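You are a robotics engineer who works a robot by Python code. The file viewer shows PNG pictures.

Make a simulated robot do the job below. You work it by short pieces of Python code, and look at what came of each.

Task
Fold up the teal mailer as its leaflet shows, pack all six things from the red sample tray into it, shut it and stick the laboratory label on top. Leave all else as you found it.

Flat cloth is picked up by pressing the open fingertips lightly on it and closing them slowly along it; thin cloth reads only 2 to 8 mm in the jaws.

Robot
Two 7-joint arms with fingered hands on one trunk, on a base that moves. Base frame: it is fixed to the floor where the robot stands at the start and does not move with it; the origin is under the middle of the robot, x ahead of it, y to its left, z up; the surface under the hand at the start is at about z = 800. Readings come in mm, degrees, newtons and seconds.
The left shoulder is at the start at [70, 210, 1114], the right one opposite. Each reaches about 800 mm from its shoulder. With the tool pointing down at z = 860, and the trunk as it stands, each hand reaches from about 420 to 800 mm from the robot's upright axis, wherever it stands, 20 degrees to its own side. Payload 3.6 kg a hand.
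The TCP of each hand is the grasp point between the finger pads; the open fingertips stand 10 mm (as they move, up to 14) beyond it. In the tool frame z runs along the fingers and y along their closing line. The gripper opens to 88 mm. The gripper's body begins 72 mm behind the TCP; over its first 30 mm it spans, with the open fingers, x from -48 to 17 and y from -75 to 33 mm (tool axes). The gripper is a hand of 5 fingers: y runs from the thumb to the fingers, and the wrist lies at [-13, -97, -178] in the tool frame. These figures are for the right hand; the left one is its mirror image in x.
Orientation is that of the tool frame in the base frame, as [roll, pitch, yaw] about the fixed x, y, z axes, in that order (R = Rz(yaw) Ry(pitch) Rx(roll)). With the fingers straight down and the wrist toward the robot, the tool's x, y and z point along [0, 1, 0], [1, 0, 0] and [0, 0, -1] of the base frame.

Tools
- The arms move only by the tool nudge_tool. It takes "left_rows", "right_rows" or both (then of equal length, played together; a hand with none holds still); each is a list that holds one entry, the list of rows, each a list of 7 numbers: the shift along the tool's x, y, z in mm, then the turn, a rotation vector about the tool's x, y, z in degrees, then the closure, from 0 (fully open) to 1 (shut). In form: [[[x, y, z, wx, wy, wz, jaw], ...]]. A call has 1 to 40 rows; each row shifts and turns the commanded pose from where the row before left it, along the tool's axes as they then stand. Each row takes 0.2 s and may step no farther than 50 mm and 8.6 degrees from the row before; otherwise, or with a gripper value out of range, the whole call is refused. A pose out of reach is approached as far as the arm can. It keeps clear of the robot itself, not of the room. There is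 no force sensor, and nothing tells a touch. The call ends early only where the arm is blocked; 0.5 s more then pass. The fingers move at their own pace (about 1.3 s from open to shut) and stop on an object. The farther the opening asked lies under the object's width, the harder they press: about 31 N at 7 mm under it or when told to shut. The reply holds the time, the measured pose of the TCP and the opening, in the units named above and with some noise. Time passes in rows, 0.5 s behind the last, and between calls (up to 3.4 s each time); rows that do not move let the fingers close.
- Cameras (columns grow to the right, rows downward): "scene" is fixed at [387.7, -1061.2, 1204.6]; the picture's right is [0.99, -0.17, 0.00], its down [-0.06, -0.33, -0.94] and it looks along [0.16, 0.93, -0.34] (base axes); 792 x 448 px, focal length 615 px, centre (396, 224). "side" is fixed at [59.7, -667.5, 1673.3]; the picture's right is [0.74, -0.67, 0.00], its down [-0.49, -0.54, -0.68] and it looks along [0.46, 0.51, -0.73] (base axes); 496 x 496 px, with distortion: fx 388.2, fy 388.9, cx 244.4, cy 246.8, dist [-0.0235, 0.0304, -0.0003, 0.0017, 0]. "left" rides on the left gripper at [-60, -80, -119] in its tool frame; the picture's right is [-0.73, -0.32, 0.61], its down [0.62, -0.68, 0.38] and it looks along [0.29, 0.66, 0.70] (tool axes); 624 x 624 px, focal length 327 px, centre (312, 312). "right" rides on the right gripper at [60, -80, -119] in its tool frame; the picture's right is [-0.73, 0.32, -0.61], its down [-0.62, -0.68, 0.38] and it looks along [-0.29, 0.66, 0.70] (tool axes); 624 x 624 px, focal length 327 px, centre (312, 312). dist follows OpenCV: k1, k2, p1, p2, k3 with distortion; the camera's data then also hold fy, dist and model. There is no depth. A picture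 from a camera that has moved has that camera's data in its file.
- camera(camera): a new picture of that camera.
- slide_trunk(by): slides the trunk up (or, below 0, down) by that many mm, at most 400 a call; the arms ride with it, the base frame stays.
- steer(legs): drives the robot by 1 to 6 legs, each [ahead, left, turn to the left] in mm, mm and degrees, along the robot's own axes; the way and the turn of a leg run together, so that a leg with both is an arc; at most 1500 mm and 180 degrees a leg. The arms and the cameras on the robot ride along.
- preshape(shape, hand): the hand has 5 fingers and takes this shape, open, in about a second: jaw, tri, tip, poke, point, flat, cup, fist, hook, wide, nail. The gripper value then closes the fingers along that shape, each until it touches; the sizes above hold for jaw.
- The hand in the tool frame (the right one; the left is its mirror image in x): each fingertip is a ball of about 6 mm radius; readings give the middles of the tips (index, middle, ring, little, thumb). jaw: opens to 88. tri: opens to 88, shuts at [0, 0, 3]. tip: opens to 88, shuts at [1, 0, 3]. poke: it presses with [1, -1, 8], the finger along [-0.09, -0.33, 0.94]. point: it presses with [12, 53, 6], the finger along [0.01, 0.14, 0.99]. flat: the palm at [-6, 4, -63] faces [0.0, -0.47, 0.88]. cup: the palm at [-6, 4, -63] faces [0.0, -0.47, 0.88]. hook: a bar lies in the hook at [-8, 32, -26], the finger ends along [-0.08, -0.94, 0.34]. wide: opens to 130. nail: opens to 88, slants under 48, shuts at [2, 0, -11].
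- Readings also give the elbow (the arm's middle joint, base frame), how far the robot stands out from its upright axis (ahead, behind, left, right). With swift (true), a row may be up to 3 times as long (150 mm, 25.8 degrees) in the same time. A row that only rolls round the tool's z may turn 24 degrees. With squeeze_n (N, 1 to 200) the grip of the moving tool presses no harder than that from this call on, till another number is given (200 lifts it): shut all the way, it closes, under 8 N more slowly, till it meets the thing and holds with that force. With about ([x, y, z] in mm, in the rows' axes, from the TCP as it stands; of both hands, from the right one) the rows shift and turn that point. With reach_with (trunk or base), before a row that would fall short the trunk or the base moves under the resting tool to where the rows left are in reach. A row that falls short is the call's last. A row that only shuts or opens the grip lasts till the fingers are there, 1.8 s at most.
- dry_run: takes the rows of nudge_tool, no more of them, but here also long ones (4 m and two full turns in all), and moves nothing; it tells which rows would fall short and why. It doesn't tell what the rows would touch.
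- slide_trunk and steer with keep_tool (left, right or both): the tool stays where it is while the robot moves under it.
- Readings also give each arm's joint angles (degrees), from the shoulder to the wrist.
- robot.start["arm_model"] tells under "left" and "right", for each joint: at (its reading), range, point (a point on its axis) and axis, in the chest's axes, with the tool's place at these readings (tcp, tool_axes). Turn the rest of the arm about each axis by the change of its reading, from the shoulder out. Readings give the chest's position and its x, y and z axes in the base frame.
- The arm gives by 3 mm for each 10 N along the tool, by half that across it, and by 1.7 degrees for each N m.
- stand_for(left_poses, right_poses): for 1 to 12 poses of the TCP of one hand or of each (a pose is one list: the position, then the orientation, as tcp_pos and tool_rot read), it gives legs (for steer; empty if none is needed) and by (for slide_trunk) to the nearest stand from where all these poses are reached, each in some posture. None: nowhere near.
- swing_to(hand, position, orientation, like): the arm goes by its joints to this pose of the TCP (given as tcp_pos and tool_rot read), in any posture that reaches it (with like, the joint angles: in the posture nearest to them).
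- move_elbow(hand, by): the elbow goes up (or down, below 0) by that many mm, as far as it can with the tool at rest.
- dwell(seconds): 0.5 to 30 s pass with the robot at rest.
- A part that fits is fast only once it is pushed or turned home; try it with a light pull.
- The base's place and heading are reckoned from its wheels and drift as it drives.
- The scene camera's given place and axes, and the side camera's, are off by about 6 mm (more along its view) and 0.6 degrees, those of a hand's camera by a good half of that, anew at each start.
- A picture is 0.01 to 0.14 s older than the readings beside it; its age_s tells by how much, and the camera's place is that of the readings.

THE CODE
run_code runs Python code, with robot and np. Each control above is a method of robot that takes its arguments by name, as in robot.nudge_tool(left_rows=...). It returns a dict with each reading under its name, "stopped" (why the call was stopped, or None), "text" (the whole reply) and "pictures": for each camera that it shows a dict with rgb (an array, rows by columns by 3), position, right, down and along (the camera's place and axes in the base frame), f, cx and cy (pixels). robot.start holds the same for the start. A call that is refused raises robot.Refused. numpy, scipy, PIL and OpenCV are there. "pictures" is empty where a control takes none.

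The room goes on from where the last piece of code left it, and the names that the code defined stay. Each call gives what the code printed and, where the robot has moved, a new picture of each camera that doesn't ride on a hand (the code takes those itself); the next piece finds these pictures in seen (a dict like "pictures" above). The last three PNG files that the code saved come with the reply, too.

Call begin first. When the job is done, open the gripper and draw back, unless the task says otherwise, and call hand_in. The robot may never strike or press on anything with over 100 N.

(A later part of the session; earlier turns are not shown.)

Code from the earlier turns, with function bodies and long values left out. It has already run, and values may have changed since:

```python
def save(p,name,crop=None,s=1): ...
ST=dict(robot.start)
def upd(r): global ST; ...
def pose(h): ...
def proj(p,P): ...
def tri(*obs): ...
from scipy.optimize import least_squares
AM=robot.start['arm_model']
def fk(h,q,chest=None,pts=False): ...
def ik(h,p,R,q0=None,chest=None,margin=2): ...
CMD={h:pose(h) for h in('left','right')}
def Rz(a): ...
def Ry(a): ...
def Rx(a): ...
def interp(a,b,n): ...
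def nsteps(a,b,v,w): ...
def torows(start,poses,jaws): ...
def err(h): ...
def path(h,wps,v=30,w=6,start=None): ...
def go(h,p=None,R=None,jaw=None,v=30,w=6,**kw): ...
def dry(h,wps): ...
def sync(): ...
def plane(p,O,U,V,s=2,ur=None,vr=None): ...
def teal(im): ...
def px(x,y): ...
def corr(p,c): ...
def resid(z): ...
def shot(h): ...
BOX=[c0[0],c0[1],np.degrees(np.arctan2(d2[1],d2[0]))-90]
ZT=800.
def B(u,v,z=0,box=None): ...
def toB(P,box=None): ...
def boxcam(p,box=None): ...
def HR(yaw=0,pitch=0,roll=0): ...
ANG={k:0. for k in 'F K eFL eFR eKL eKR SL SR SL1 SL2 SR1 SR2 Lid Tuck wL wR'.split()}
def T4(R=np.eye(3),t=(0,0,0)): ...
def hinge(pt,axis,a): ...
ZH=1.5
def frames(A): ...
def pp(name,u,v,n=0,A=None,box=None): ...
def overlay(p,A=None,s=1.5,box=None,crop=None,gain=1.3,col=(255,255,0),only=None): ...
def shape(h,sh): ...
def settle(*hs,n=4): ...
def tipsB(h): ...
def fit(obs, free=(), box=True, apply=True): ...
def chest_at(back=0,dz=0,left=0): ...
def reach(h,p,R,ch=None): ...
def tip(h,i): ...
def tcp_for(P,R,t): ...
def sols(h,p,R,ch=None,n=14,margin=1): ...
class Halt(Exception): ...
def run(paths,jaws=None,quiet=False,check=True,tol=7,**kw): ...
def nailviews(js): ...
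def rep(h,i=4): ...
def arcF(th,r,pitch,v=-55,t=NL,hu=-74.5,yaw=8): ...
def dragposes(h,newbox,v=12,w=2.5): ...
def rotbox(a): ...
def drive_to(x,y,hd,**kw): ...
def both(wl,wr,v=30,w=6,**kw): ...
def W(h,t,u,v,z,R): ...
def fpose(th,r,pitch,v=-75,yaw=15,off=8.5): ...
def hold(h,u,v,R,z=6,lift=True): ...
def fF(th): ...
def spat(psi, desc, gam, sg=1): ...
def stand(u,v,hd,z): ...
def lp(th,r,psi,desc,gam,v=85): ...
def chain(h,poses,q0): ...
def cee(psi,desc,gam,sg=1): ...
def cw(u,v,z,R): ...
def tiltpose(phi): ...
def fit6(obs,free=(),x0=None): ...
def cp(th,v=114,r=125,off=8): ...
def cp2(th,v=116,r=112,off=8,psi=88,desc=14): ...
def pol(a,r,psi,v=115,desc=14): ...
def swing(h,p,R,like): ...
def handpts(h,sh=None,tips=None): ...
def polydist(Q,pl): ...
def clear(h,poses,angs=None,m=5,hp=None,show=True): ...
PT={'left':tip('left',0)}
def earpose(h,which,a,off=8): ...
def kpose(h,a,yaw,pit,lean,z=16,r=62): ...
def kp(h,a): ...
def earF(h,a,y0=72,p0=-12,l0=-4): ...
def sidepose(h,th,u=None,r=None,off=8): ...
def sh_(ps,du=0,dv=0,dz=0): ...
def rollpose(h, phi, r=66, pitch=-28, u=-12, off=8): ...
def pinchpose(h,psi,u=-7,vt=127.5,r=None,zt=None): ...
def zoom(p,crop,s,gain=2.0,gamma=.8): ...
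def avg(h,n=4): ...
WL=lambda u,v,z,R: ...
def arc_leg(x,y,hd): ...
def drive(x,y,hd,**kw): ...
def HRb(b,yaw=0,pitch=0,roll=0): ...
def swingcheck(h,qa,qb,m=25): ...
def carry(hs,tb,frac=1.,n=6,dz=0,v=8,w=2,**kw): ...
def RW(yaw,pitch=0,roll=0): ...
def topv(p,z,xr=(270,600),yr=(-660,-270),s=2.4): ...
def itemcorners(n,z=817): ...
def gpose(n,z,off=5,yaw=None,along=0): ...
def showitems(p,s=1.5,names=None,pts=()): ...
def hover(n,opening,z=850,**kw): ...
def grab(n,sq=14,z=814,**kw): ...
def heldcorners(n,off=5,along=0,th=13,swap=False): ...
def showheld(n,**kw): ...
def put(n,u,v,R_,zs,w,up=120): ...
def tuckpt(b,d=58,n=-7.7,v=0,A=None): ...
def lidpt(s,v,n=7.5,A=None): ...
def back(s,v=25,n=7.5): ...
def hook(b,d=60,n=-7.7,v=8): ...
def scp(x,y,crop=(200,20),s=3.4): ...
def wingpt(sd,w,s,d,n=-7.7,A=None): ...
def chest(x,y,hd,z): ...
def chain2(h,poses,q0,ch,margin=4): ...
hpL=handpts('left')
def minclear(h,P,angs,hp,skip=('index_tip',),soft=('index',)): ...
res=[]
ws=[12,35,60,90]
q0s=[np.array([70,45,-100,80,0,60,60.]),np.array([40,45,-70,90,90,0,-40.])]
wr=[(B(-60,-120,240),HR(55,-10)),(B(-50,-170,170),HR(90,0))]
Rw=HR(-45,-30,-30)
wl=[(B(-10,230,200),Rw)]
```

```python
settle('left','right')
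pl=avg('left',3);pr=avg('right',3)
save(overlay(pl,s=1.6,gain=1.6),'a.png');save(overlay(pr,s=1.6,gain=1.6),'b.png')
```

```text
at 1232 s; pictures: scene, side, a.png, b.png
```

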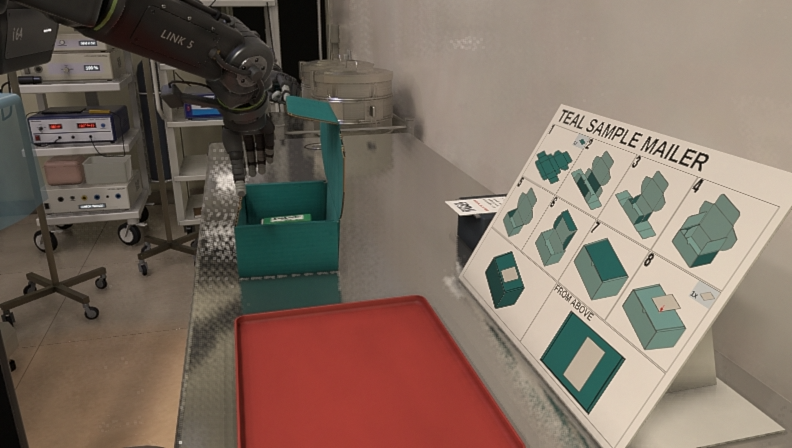

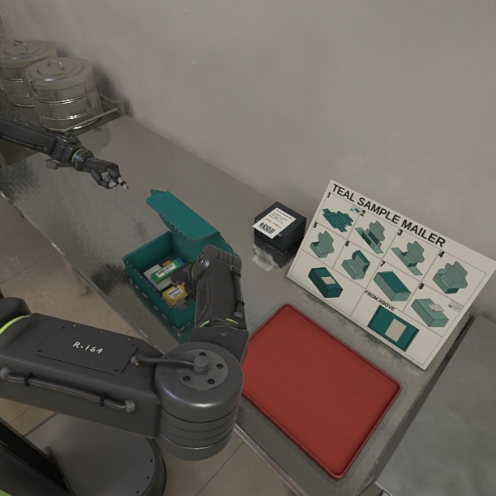

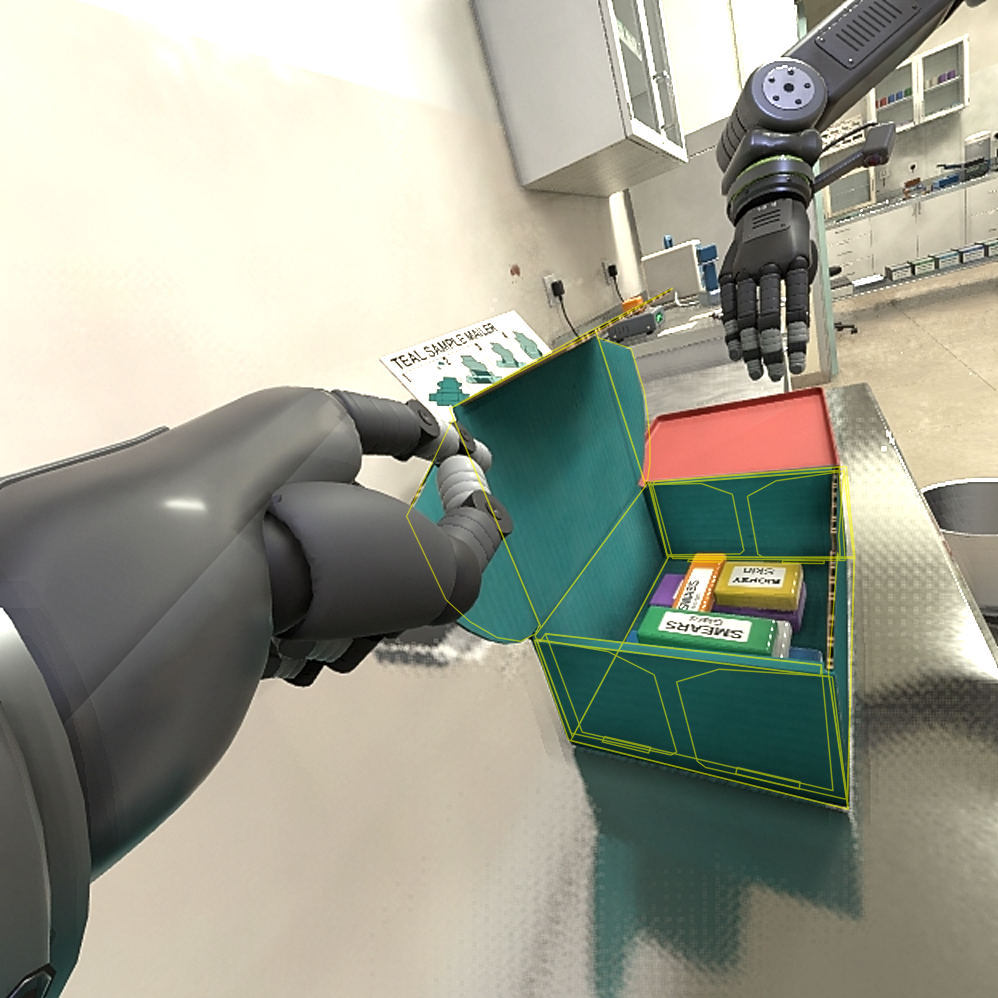

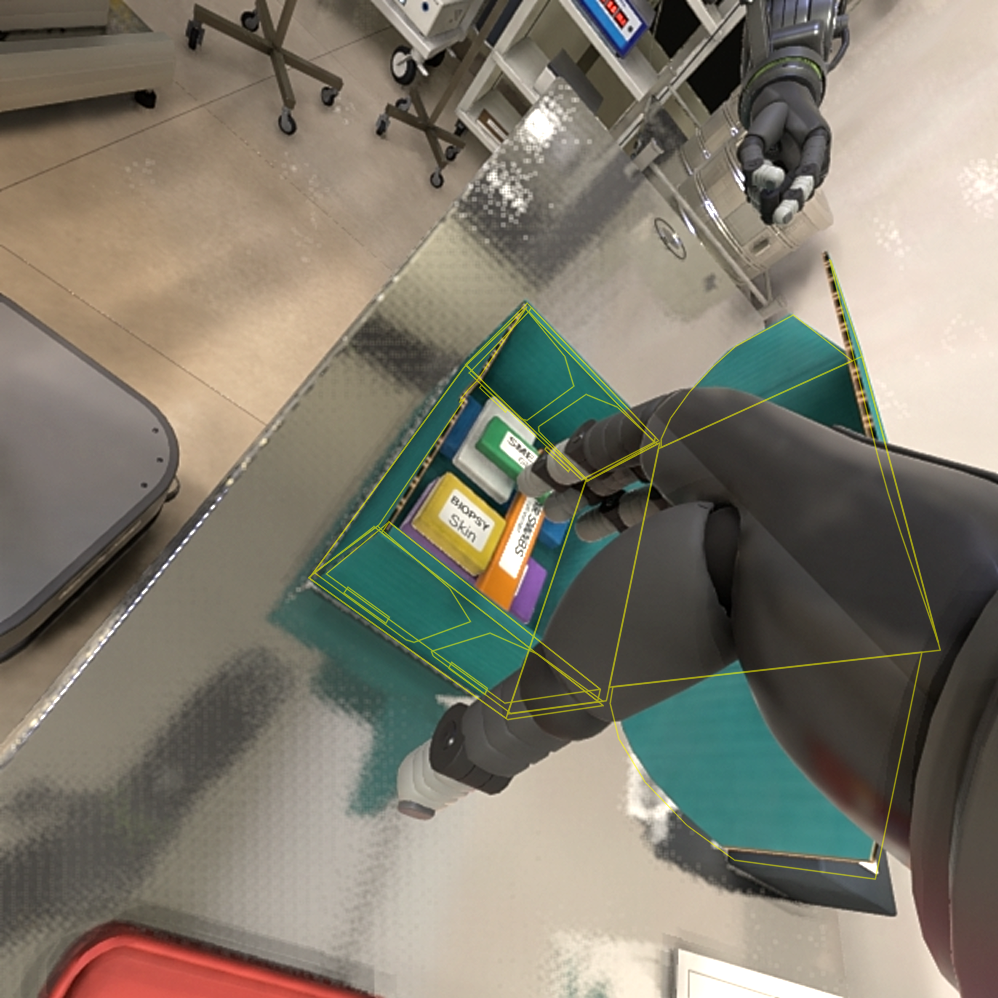

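```python
obs=[(pr,'wL',(277,182),(792,315),1.6),(pr,'wR',(277,-182),(873,862),1.6),(pr,'wR',(232,-182),(724,850),1.6),(pr,'SL',(-77.5,203),(525,301),1.6),(pr,'SR',(-77.5,-203),(378,525),1.6),(pr,'base',(-77,-118.5),(311,580),1.6),(pr,'Tuck',(385.5,86),(826,254),1.6),
(pl,'wL',(277,182),(411,506),1.6),(pl,'wR',(277,-182),(633,347),1.6),(pl,'Lid',(308.5,107.5),(455,407),1.6),(pl,'base',(-77,118.5),(849,809),1.6),(pl,'base',(77,118.5),(571,743),1.6),(pl,'SR',(-77.5,-203),(841,466),1.6),(pl,'SR',(78.5,-203),(648,482),1.6)]
fit(obs,free=['Lid','Tuck','wL','wR'])
Rr=HR(90,0)
run({'right':path('right',[(B(-40,-130,125),Rr),(B(-10,-115,105),Rr)],20,6)},{'right':.68},squeeze_n=200)
go('right',B(-7,-115,26),Rr,v=20)
print(tipsB('right'))
Rw=HR(-45,-30,-30)
def wp(sd,w,s,d,R_,n=-7.7,A=None):
    h='left' if sd=='L' else 'right'
    return (tcp_for(wingpt(sd,w,s,d,n,A),R_,PT[h]),R_)
wl=[(tcp_for(B(30,225,165),Rw,PT['left']),Rw),(tcp_for(B(95,210,150),Rw,PT['left']),Rw),wp('L',12,62,58,Rw,n=-16)]
clear('left',path('left',wl,10),m=8)
pr=avg('right',1);save(overlay(pr,s=1.2,gain=1.6),'b.png')
```

```text
box [367.  -40.4  -0.4] {'Lid': np.float64(-2.4), 'Tuck': np.float64(81.1), 'wL': np.float64(12.3), 'wR': np.float64(1.8)} res [-1.  -2.8 -3.7  2.7  2.4  0.   1.9 -0.3  0.1  1.4  0.1 -0.1  0.3  0.8  0.1  7.1  2.   0.  -1.9  1.   0.5  0.2  0.2 -0.3  1.9 -1.1 -0.  -0.9]
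right B [  -9.3 -113.9  106.2] err [0.7 1.1 1.2] [ 0.3 -0.2 -0. ] gap 26.7 q [  77.   46. -107.   96.  111.  -38.  -57.]
right B [  -5.5 -114.3   26.6] err [1.5 0.6 0.6] [ 0.3 -0.1 -0. ] gap 26.7 q [  66.   40. -105.   84.  114.  -35.  -68.]
[[ -10.5  -94.2   22.3]
 [   4.2  -93.5   23.3]
 [  17.4  -94.1   26.8]
 [  30.7  -92.9   36.3]
 [  -5.2 -135.4   23.2]]
left 20 poses; index_tip/wL:7.5@19
at 1235 s; pictures: scene, side, b.png
```

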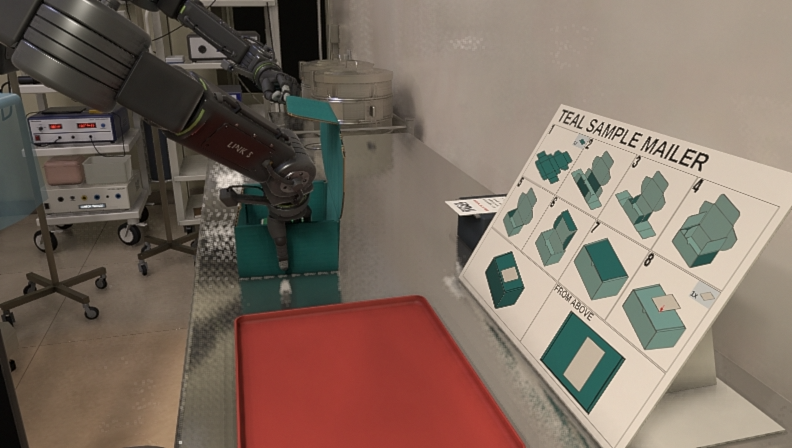

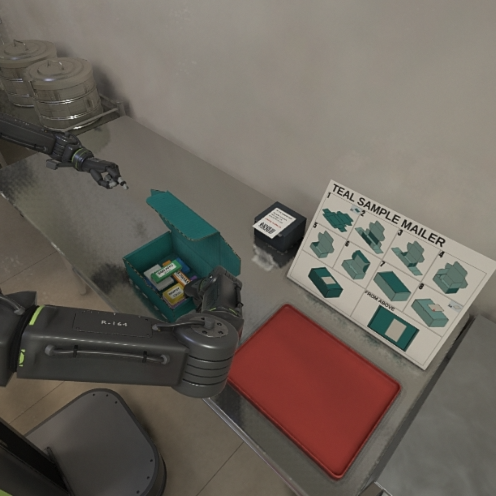

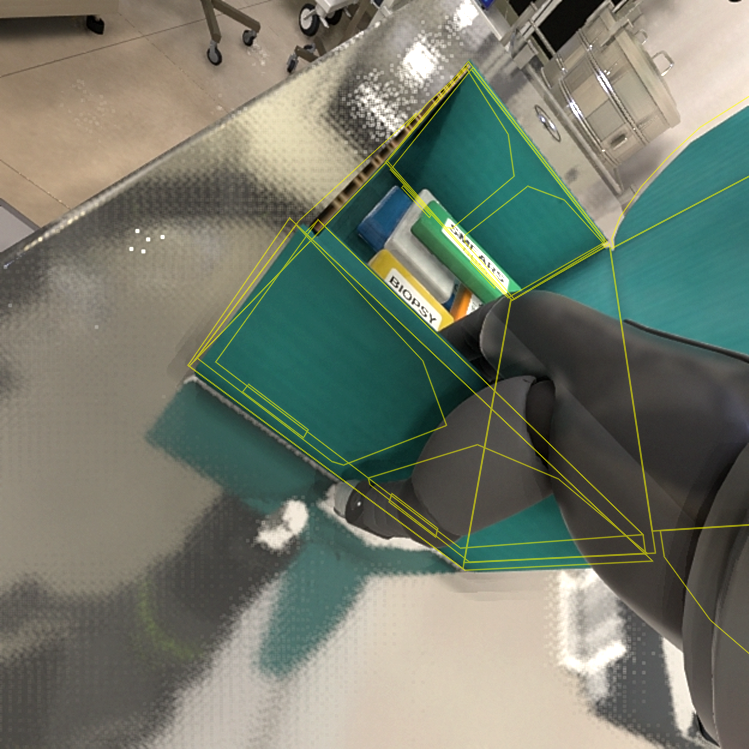

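```python
go('right',B(-7,-115,8),Rr,v=5,tol=16)
run({'left':path('left',wl,20,6)})
run({'left':path('left',[wp('L',w,62,58,Rw) for w in (12,20,28,36,45)],5,6)})
upd(robot.dwell(seconds=.5))
pl=avg('left',2);pr=avg('right',2);pc=avg('scene',2)
save(np.hstack([overlay(pl,{'wL':45},s=1.2,gain=1.6),overlay(pr,{'wL':45},s=1.2,gain=1.6)]),'b.png');save(overlay(pc,{'wL':45},s=3,crop=(150,60,500,360),gain=1.2),'c.png')
```

```text
right B [  -6.7 -111.8   15.3] err [0.4 3.2 7.3] [ 0.2 -1.1 -0.1] gap 26.7 q [  66.   39. -107.   82.  116.  -33.  -70.]
left B [ 62.1 206.5 116.2] err [-0.8  1.1  1.2] [ 0.1 -0.   0.2] gap 0.2 q [  71.   48. -115.   65.   16.   51.   78.]
left B [ 24.8 193.3 118.6] err [1.  1.4 0.9] [ 0.1 -0.   0.4] gap 80.6 q [  70.   55. -114.   78.   16.   44.   74.]
at 1243 s; pictures: scene, side, b.png, c.png
```

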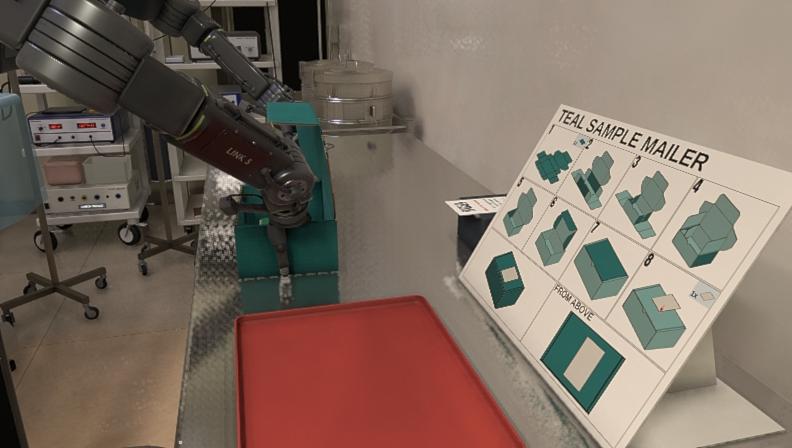

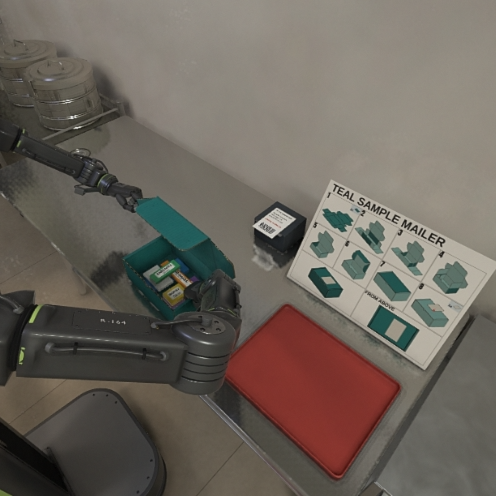

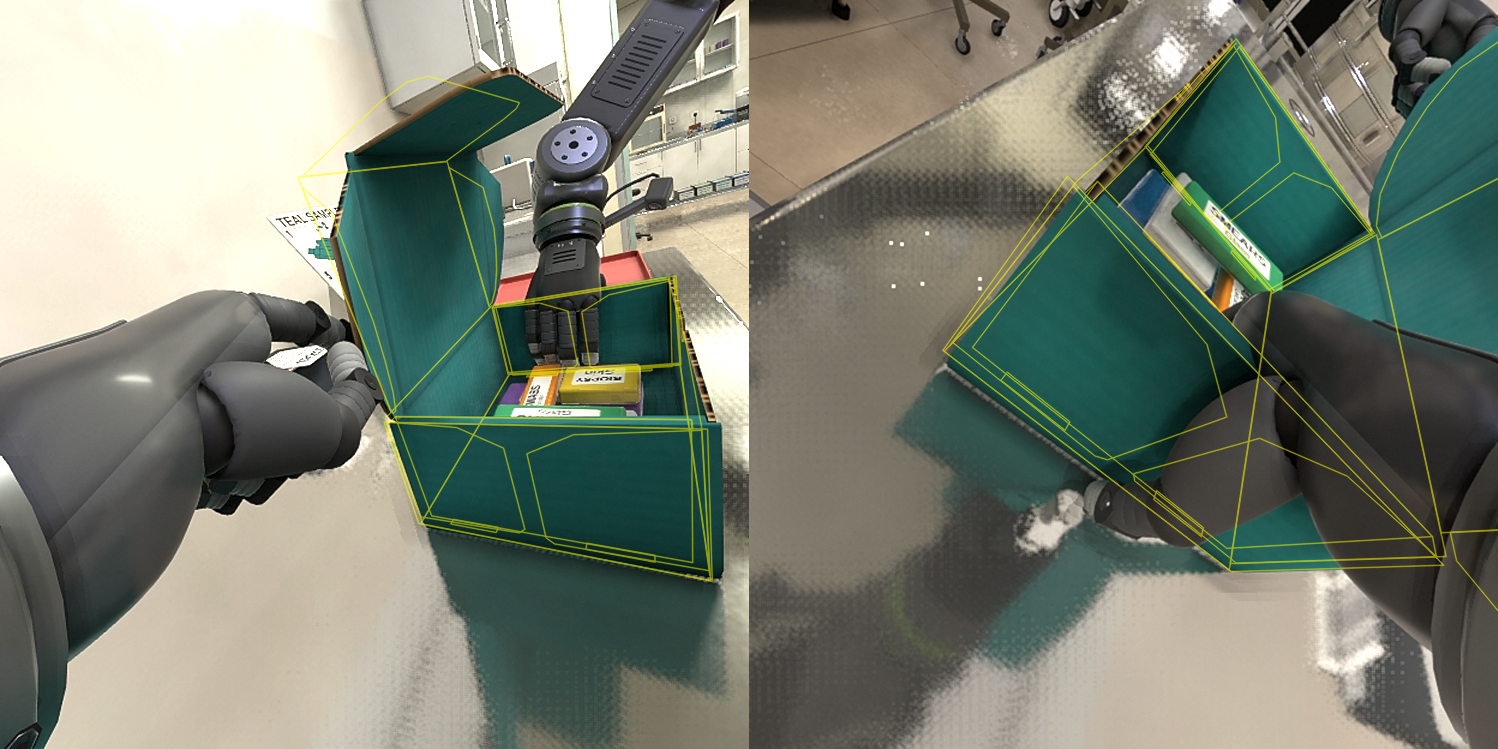

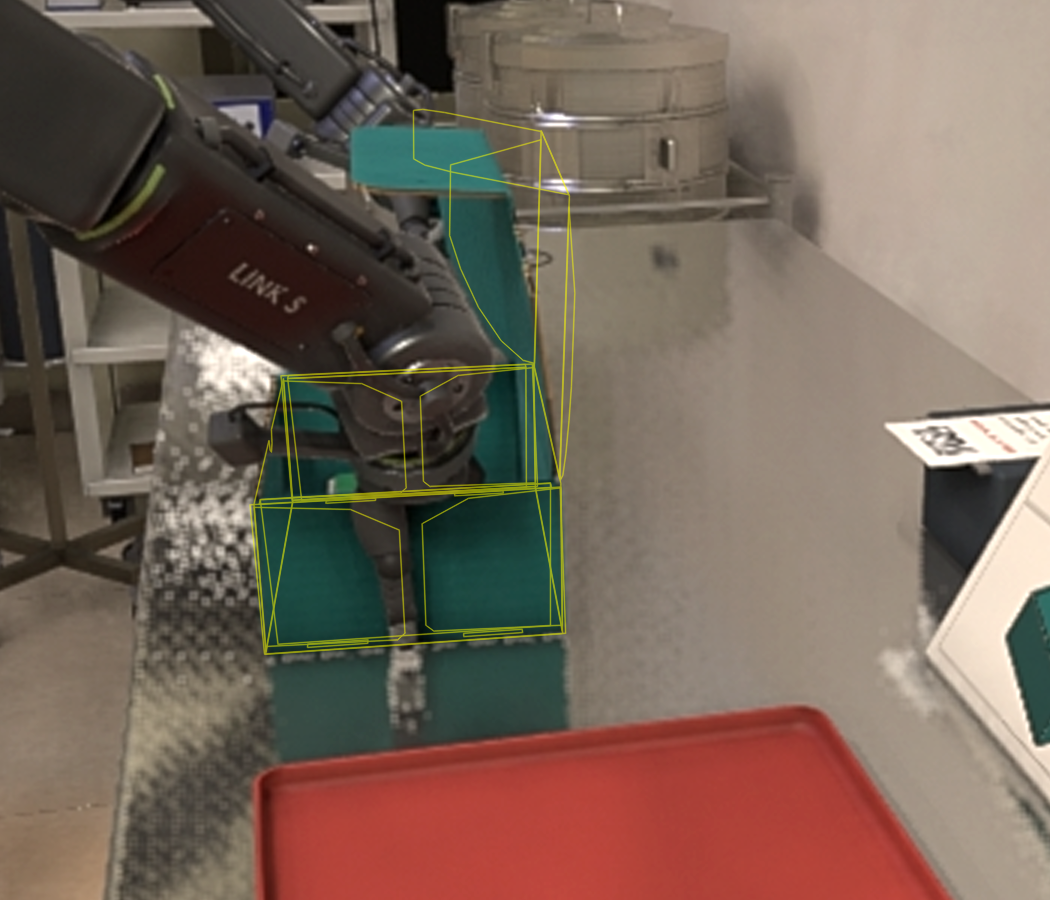

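```python
run({'left':path('left',[wp('L',w,s,d,Rw) for w,s,d in ((52,65,57),(60,69,56),(68,73,55))],5,6)})
upd(robot.dwell(seconds=.5))
pl=avg('left',2);pr=avg('right',2);pc=avg('scene',2)
save(np.hstack([overlay(pl,{'wL':68},s=1.2,gain=1.6),overlay(pr,{'wL':68},s=1.2,gain=1.6)]),'b.png');save(zoom(pr,(424,60,624,260),4,gain=1.8),'c.png')
```

```text
left B [ 12.1 172.7 129.5] err [ 0.1 -0.5 -0. ] [0.1 0.2 0. ] gap 0.2 q [  72.   56. -114.   85.   16.   38.   74.]
at 1245 s; pictures: scene, side, b.png, c.png
```

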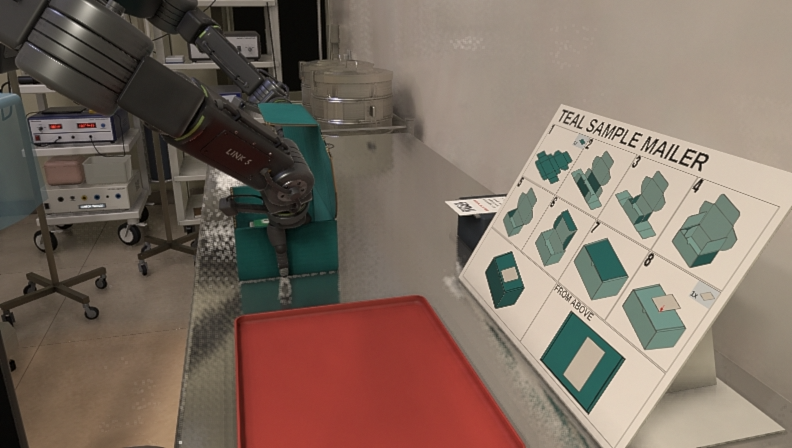

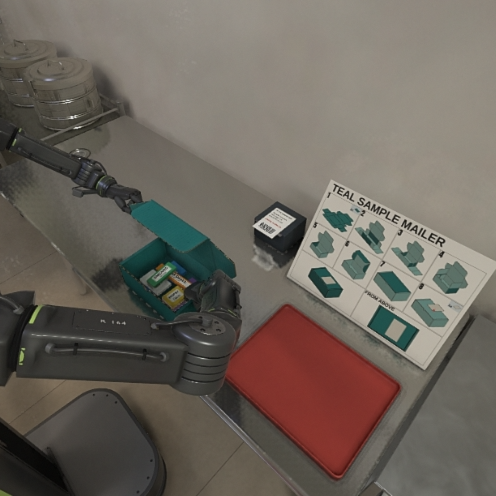

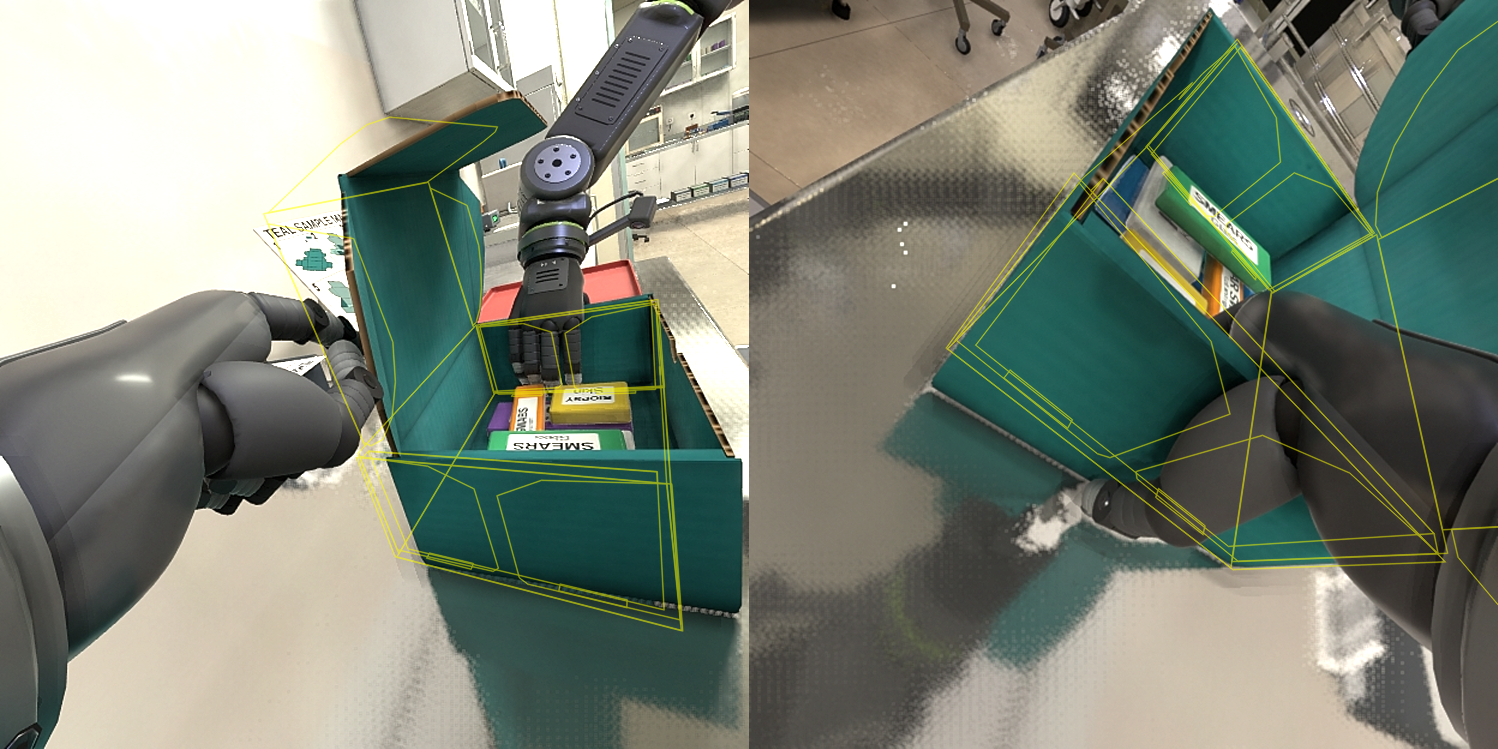

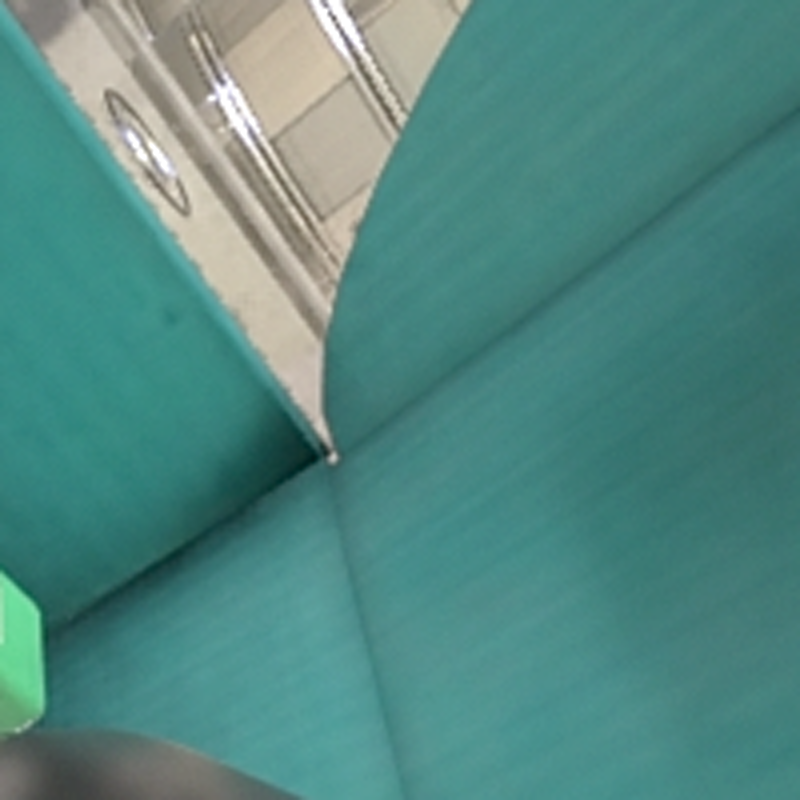

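```python
def fit6(obs,free=()):
    def P(z,n,uv):
        A=dict(zip(free,z[6:]));x=toB(pp(n,*uv,A=A))
        M=frames({**ANG,**A})[n];x=(M@np.array([uv[0],uv[1],ZH+(uv[2] if len(uv)>2 else 0),1]))[:3]
        return Rz(z[2])@Ry(z[4])@Rx(z[5])@x+np.array([z[0],z[1],ZT+z[3]])
    f=lambda z:np.concatenate([proj(p,P(z,n,uv))-np.array(px_)/s for p,n,uv,px_,s in obs])
    s=least_squares(f,np.r_[BOX,0,0,0,[ANG[k] for k in free]])
    print('xy,hd',s.x[:3].round(1),'dz,pitch,roll',s.x[3:6].round(1),dict(zip(free,s.x[6:].round(1))),s.fun.round(1));return s.x
obs=[(pl,'SL',(-77.5,203),(741,459),1.2),(pl,'SL',(78.5,203),(391,459),1.2),(pl,'base',(-77,118.5),(741,613),1.2),(pl,'base',(77,118.5),(429,566),1.2),(pl,'SR',(-77.5,-203),(652,295),1.2),(pl,'SR',(78.5,-203),(476,323),1.2),(pl,'Lid',(308.5,107.5),(342,175),1.2),(pl,'wL',(277,182),(349,238),1.2),
(pr,'SL',(-77.5,203),(463,10),1.2),(pr,'base',(-77,-118.5),(182,388),1.2),(pr,'SR',(-77.5,-203),(322,217),1.2),(pr,'Lid',(160.5,107.5),(506.5,174.5),1)]
z=fit6(obs,['Lid','wL'])
```

```text
xy,hd [358.5 -45.7   6.4] dz,pitch,roll [ 1.8 -0.9  0.6] {'Lid': np.float64(7.2), 'wL': np.float64(30.1)} [  4.5  -4.   -5.5  -4.8   0.2  -0.7  -5.   -2.2  -1.2  -0.8  -2.9   0.2  -8.2  -2.1   3.2  14.3   0.1 -10.    4.6   0.6  -6.2   1.2   7.9  -0.1]
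at 1245 s; pictures: none, as the robot has not moved
```

```python
BOX[:]=z[:3];ANG['Lid']=z[6];ANG['wL']=z[7]
save(zoom(pl,(240,110,440,410),3.5,gain=2.2),'a.png')
save(np.hstack([overlay(pl,s=1.2,gain=1.6),overlay(pr,s=1.2,gain=1.6)]),'b.png');save(overlay(pc,s=3,crop=(150,60,500,360),gain=1.2),'c.png')
```

```text
at 1245 s; pictures: a.png, b.png, c.png
```

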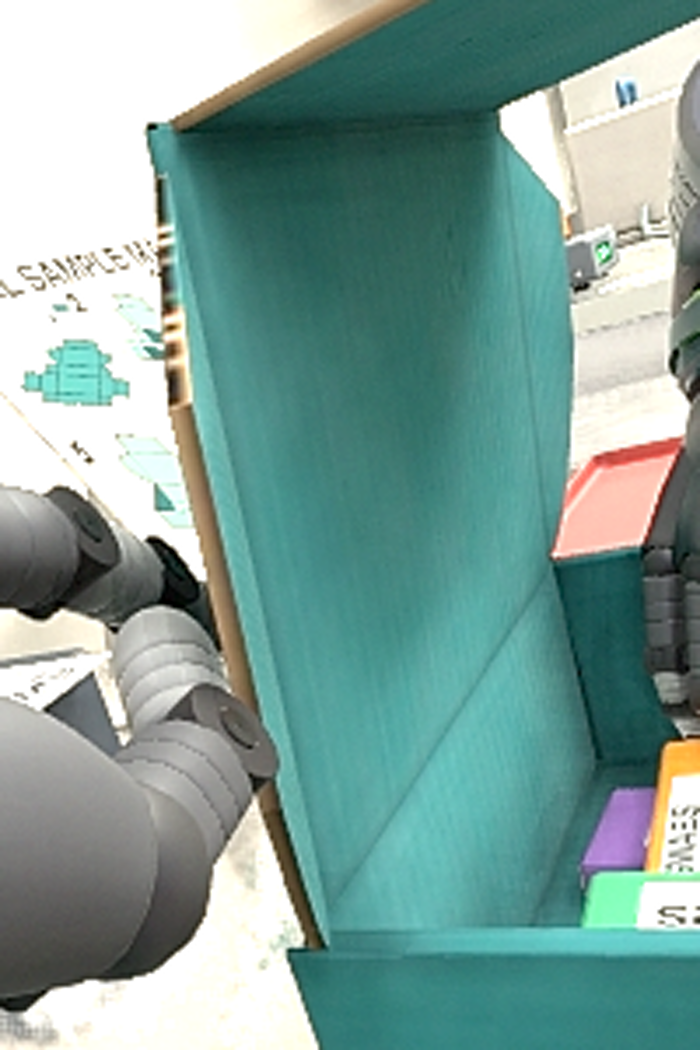

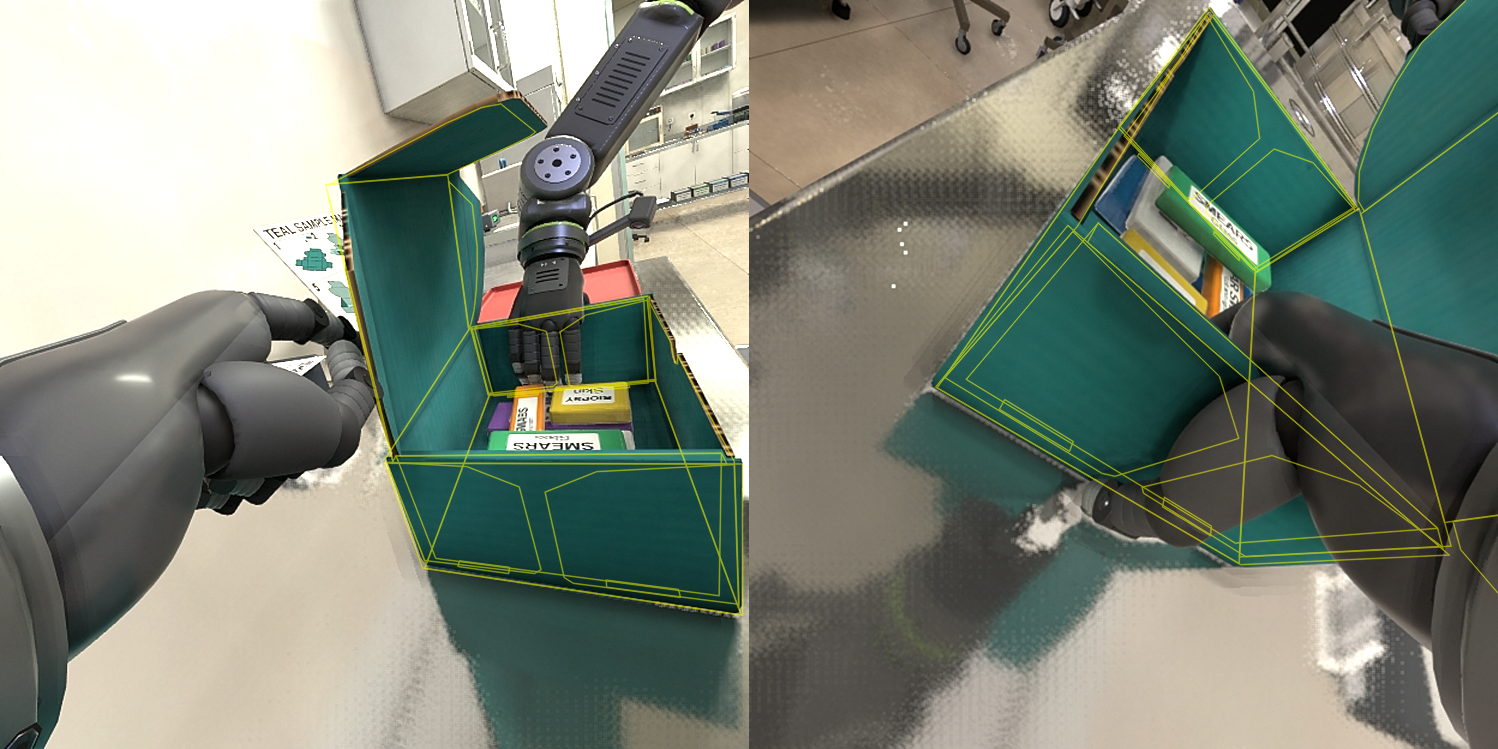

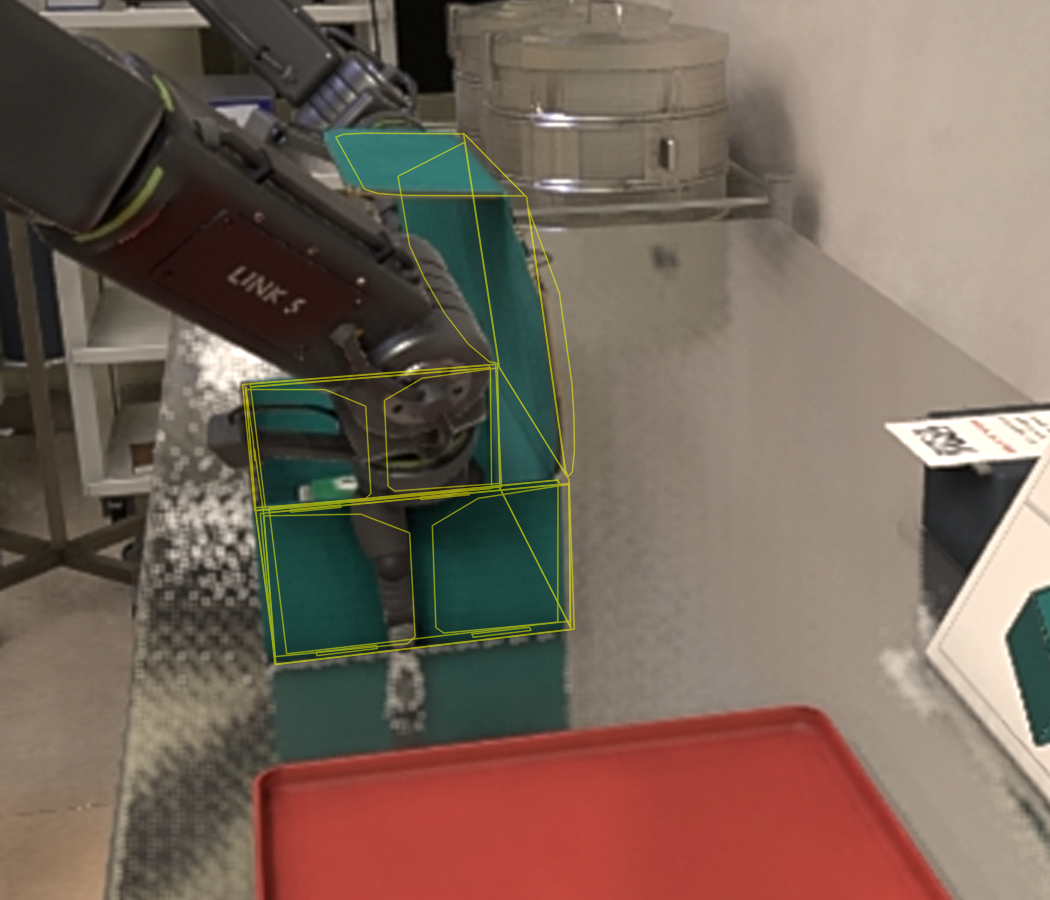

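```python
def inpanel(n,P,A=None):
    M=np.linalg.inv(frames({**ANG,**(A or {})})[n]);x=toB(P);x=M[:3,:3]@x+M[:3,3];x[2]-=ZH;return x.round(1)
def tipw(h): 
    p,R_=pose(h);return p+R_@np.array(ST[h+'_fingertips'][0])
obs=[(pl,'SL',(-77.5,203),(741,459),1.2),(pl,'SL',(78.5,203),(391,459),1.2),(pl,'base',(-77,118.5),(741,613),1.2),(pl,'base',(77,118.5),(429,566),1.2),(pl,'SR',(-77.5,-203),(652,295),1.2),(pl,'Lid',(308.5,107.5),(342,175),1.2),(pl,'wL',(277,182),(240+182/3.5,110+405/3.5),1),(pl,'Lid',(308.5,-107.5),(240+497/3.5,110+110/3.5),1),(pl,'Lid',(160.5,-107.5),(240+553/3.5,110+560/3.5),1),
(pr,'SL',(-77.5,203),(463,10),1.2),(pr,'base',(-77,-118.5),(182,388),1.2),(pr,'SR',(-77.5,-203),(322,217),1.2),(pr,'Lid',(160.5,107.5),(506.5,174.5),1)]
fit(obs,['K','Lid','wL'])
print(inpanel('wL',tipw('left'))-[160.5,107.5,0],ST['left_fingertips'][0],err('left'),err('right'))
```

```text
box [358.2 -47.1   6.2] {'K': np.float64(93.4), 'Lid': np.float64(3.0), 'wL': np.float64(25.5)} res [ 0.1 -0.8 -5.2 -0.3 -0.7 -0.1 -3.   0.1 -1.7 -1.5  0.8  2.9  0.1  0.3  0.1  1.2 -0.8  3.3 -0.5 -5.1  1.4  0.5 -2.9  0.2 -1.  -1. ]
[77.2 26.5 -8.9] [-12.0, 53.5, 0.2] (array([ 0.2, -0.6, -0. ]), array([0.1, 0.2, 0. ])) (array([2.9, 1.3, 6.2]), array([ 0.2, -1.1, -0. ]))
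at 1245 s; pictures: none, as the robot has not moved
```

```python
go('right',CMD['right'][0]+[0,0,-4],v=3,tol=18)
Rw=CMD['left'][1]
run({'left':path('left',[wp('L',22,75,35,Rw,n=-14),wp('L',12,74,62,Rw,n=-18)],6,6)})
upd(robot.dwell(seconds=.5))
pl=avg('left',2);pr=avg('right',2);pc=avg('scene',2)
save(np.hstack([overlay(pl,s=1.2,gain=1.6),overlay(pr,s=1.2,gain=1.6)]),'b.png');save(overlay(pc,s=3,crop=(150,60,500,360),gain=1.2),'c.png')
```

```text
right B [  -8.4 -107.9   13.2] err [2.2 0.  9.2] [ 0.1 -1.5 -0.1] gap 27.7 q [  65.   39. -106.   81.  116.  -33.  -71.]
left B [ 48.3 211.7 128.2] err [-0.7 -0.7  0.8] [ 0.1  0.1 -0.1] gap 0.2 q [  72.   58. -115.   80.   14.   45.   75.]
at 1248 s; pictures: scene, side, b.png, c.png
```

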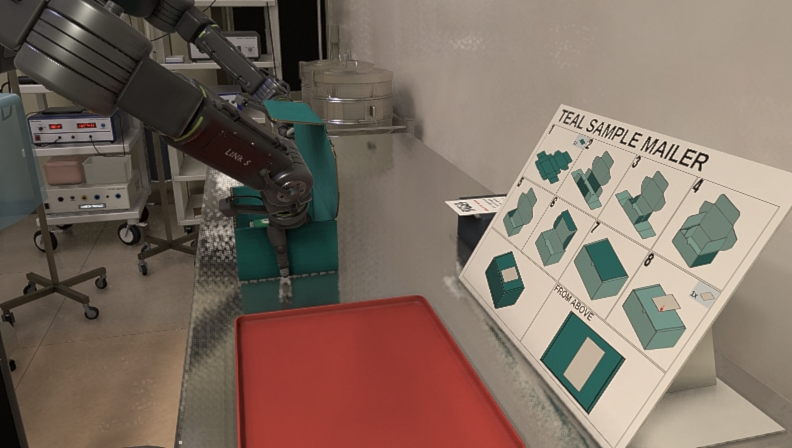

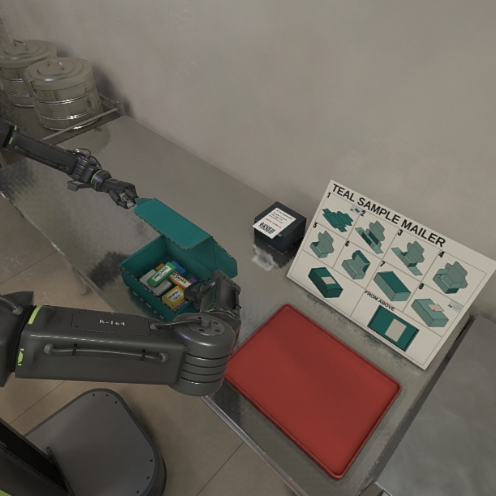

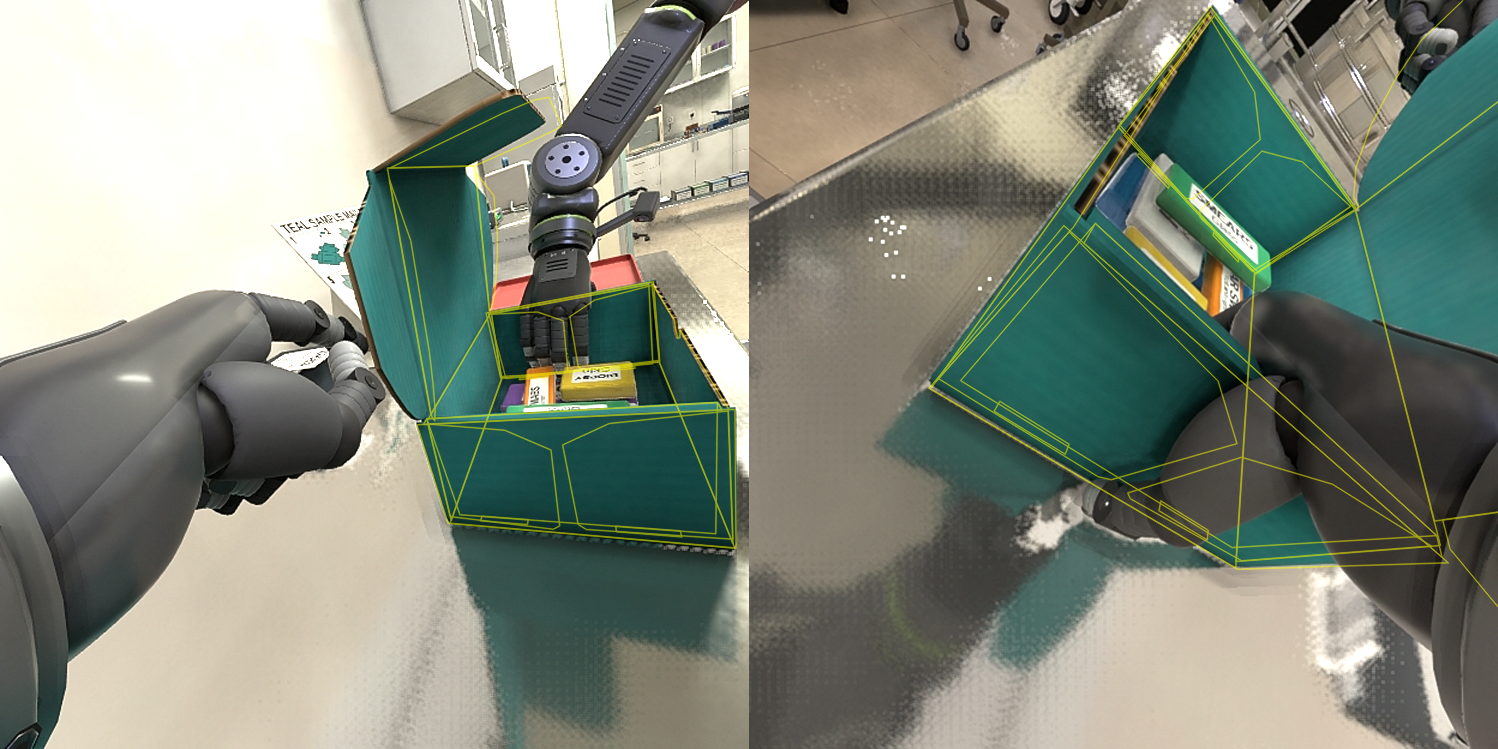

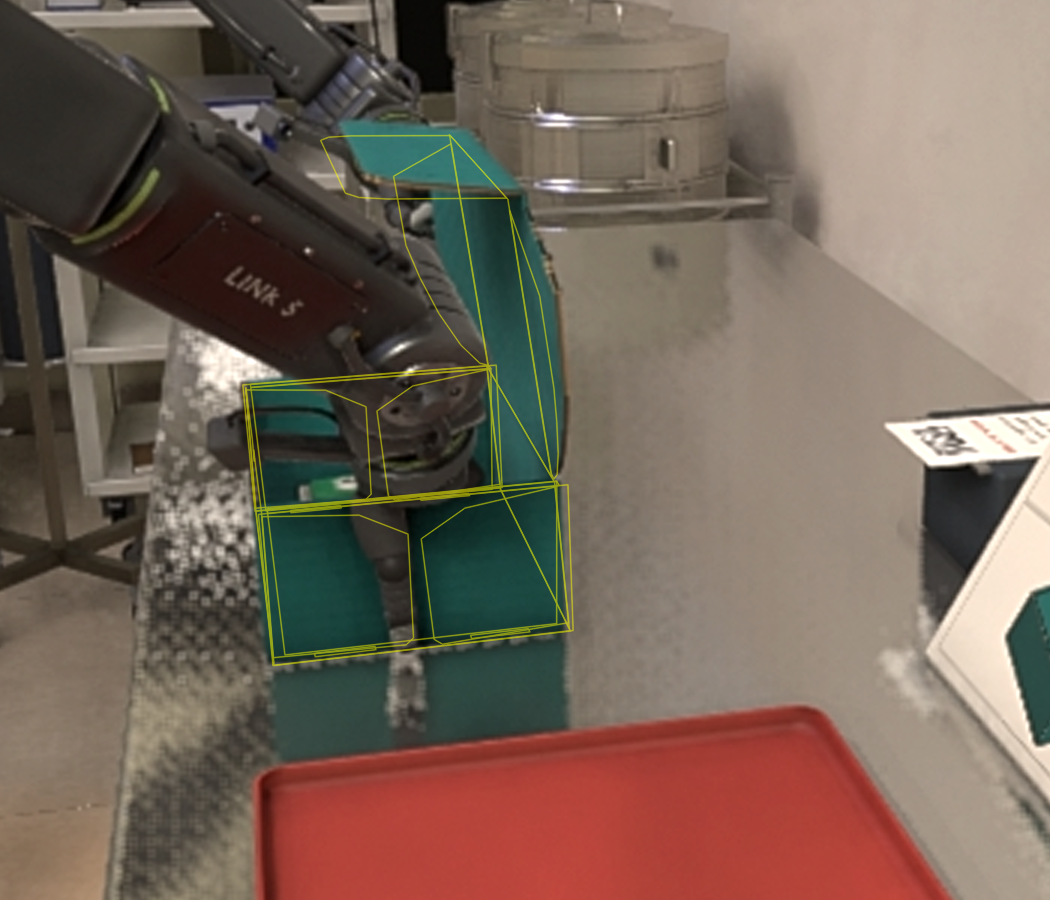

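```python
run({'left':path('left',[wp('L',w,76,66,Rw) for w in (8,15,25,35,45)],5,6)})
upd(robot.dwell(seconds=.5))
pl=avg('left',2);pr=avg('right',2);pc=avg('scene',2)
A={'wL':45}
save(np.hstack([overlay(pl,A,s=1.2,gain=1.6),overlay(pr,A,s=1.2,gain=1.6)]),'b.png');save(overlay(pc,A,s=3,crop=(150,60,500,360),gain=1.2),'c.png')
```

```text
left B [  4.1 199.9 125.3] err [ 0.9 -0.   1.1] [0.1 0.1 0.3] gap 80.6 q [  71.   63. -116.   92.   17.   38.   69.]
at 1252 s; pictures: scene, side, b.png, c.png
```

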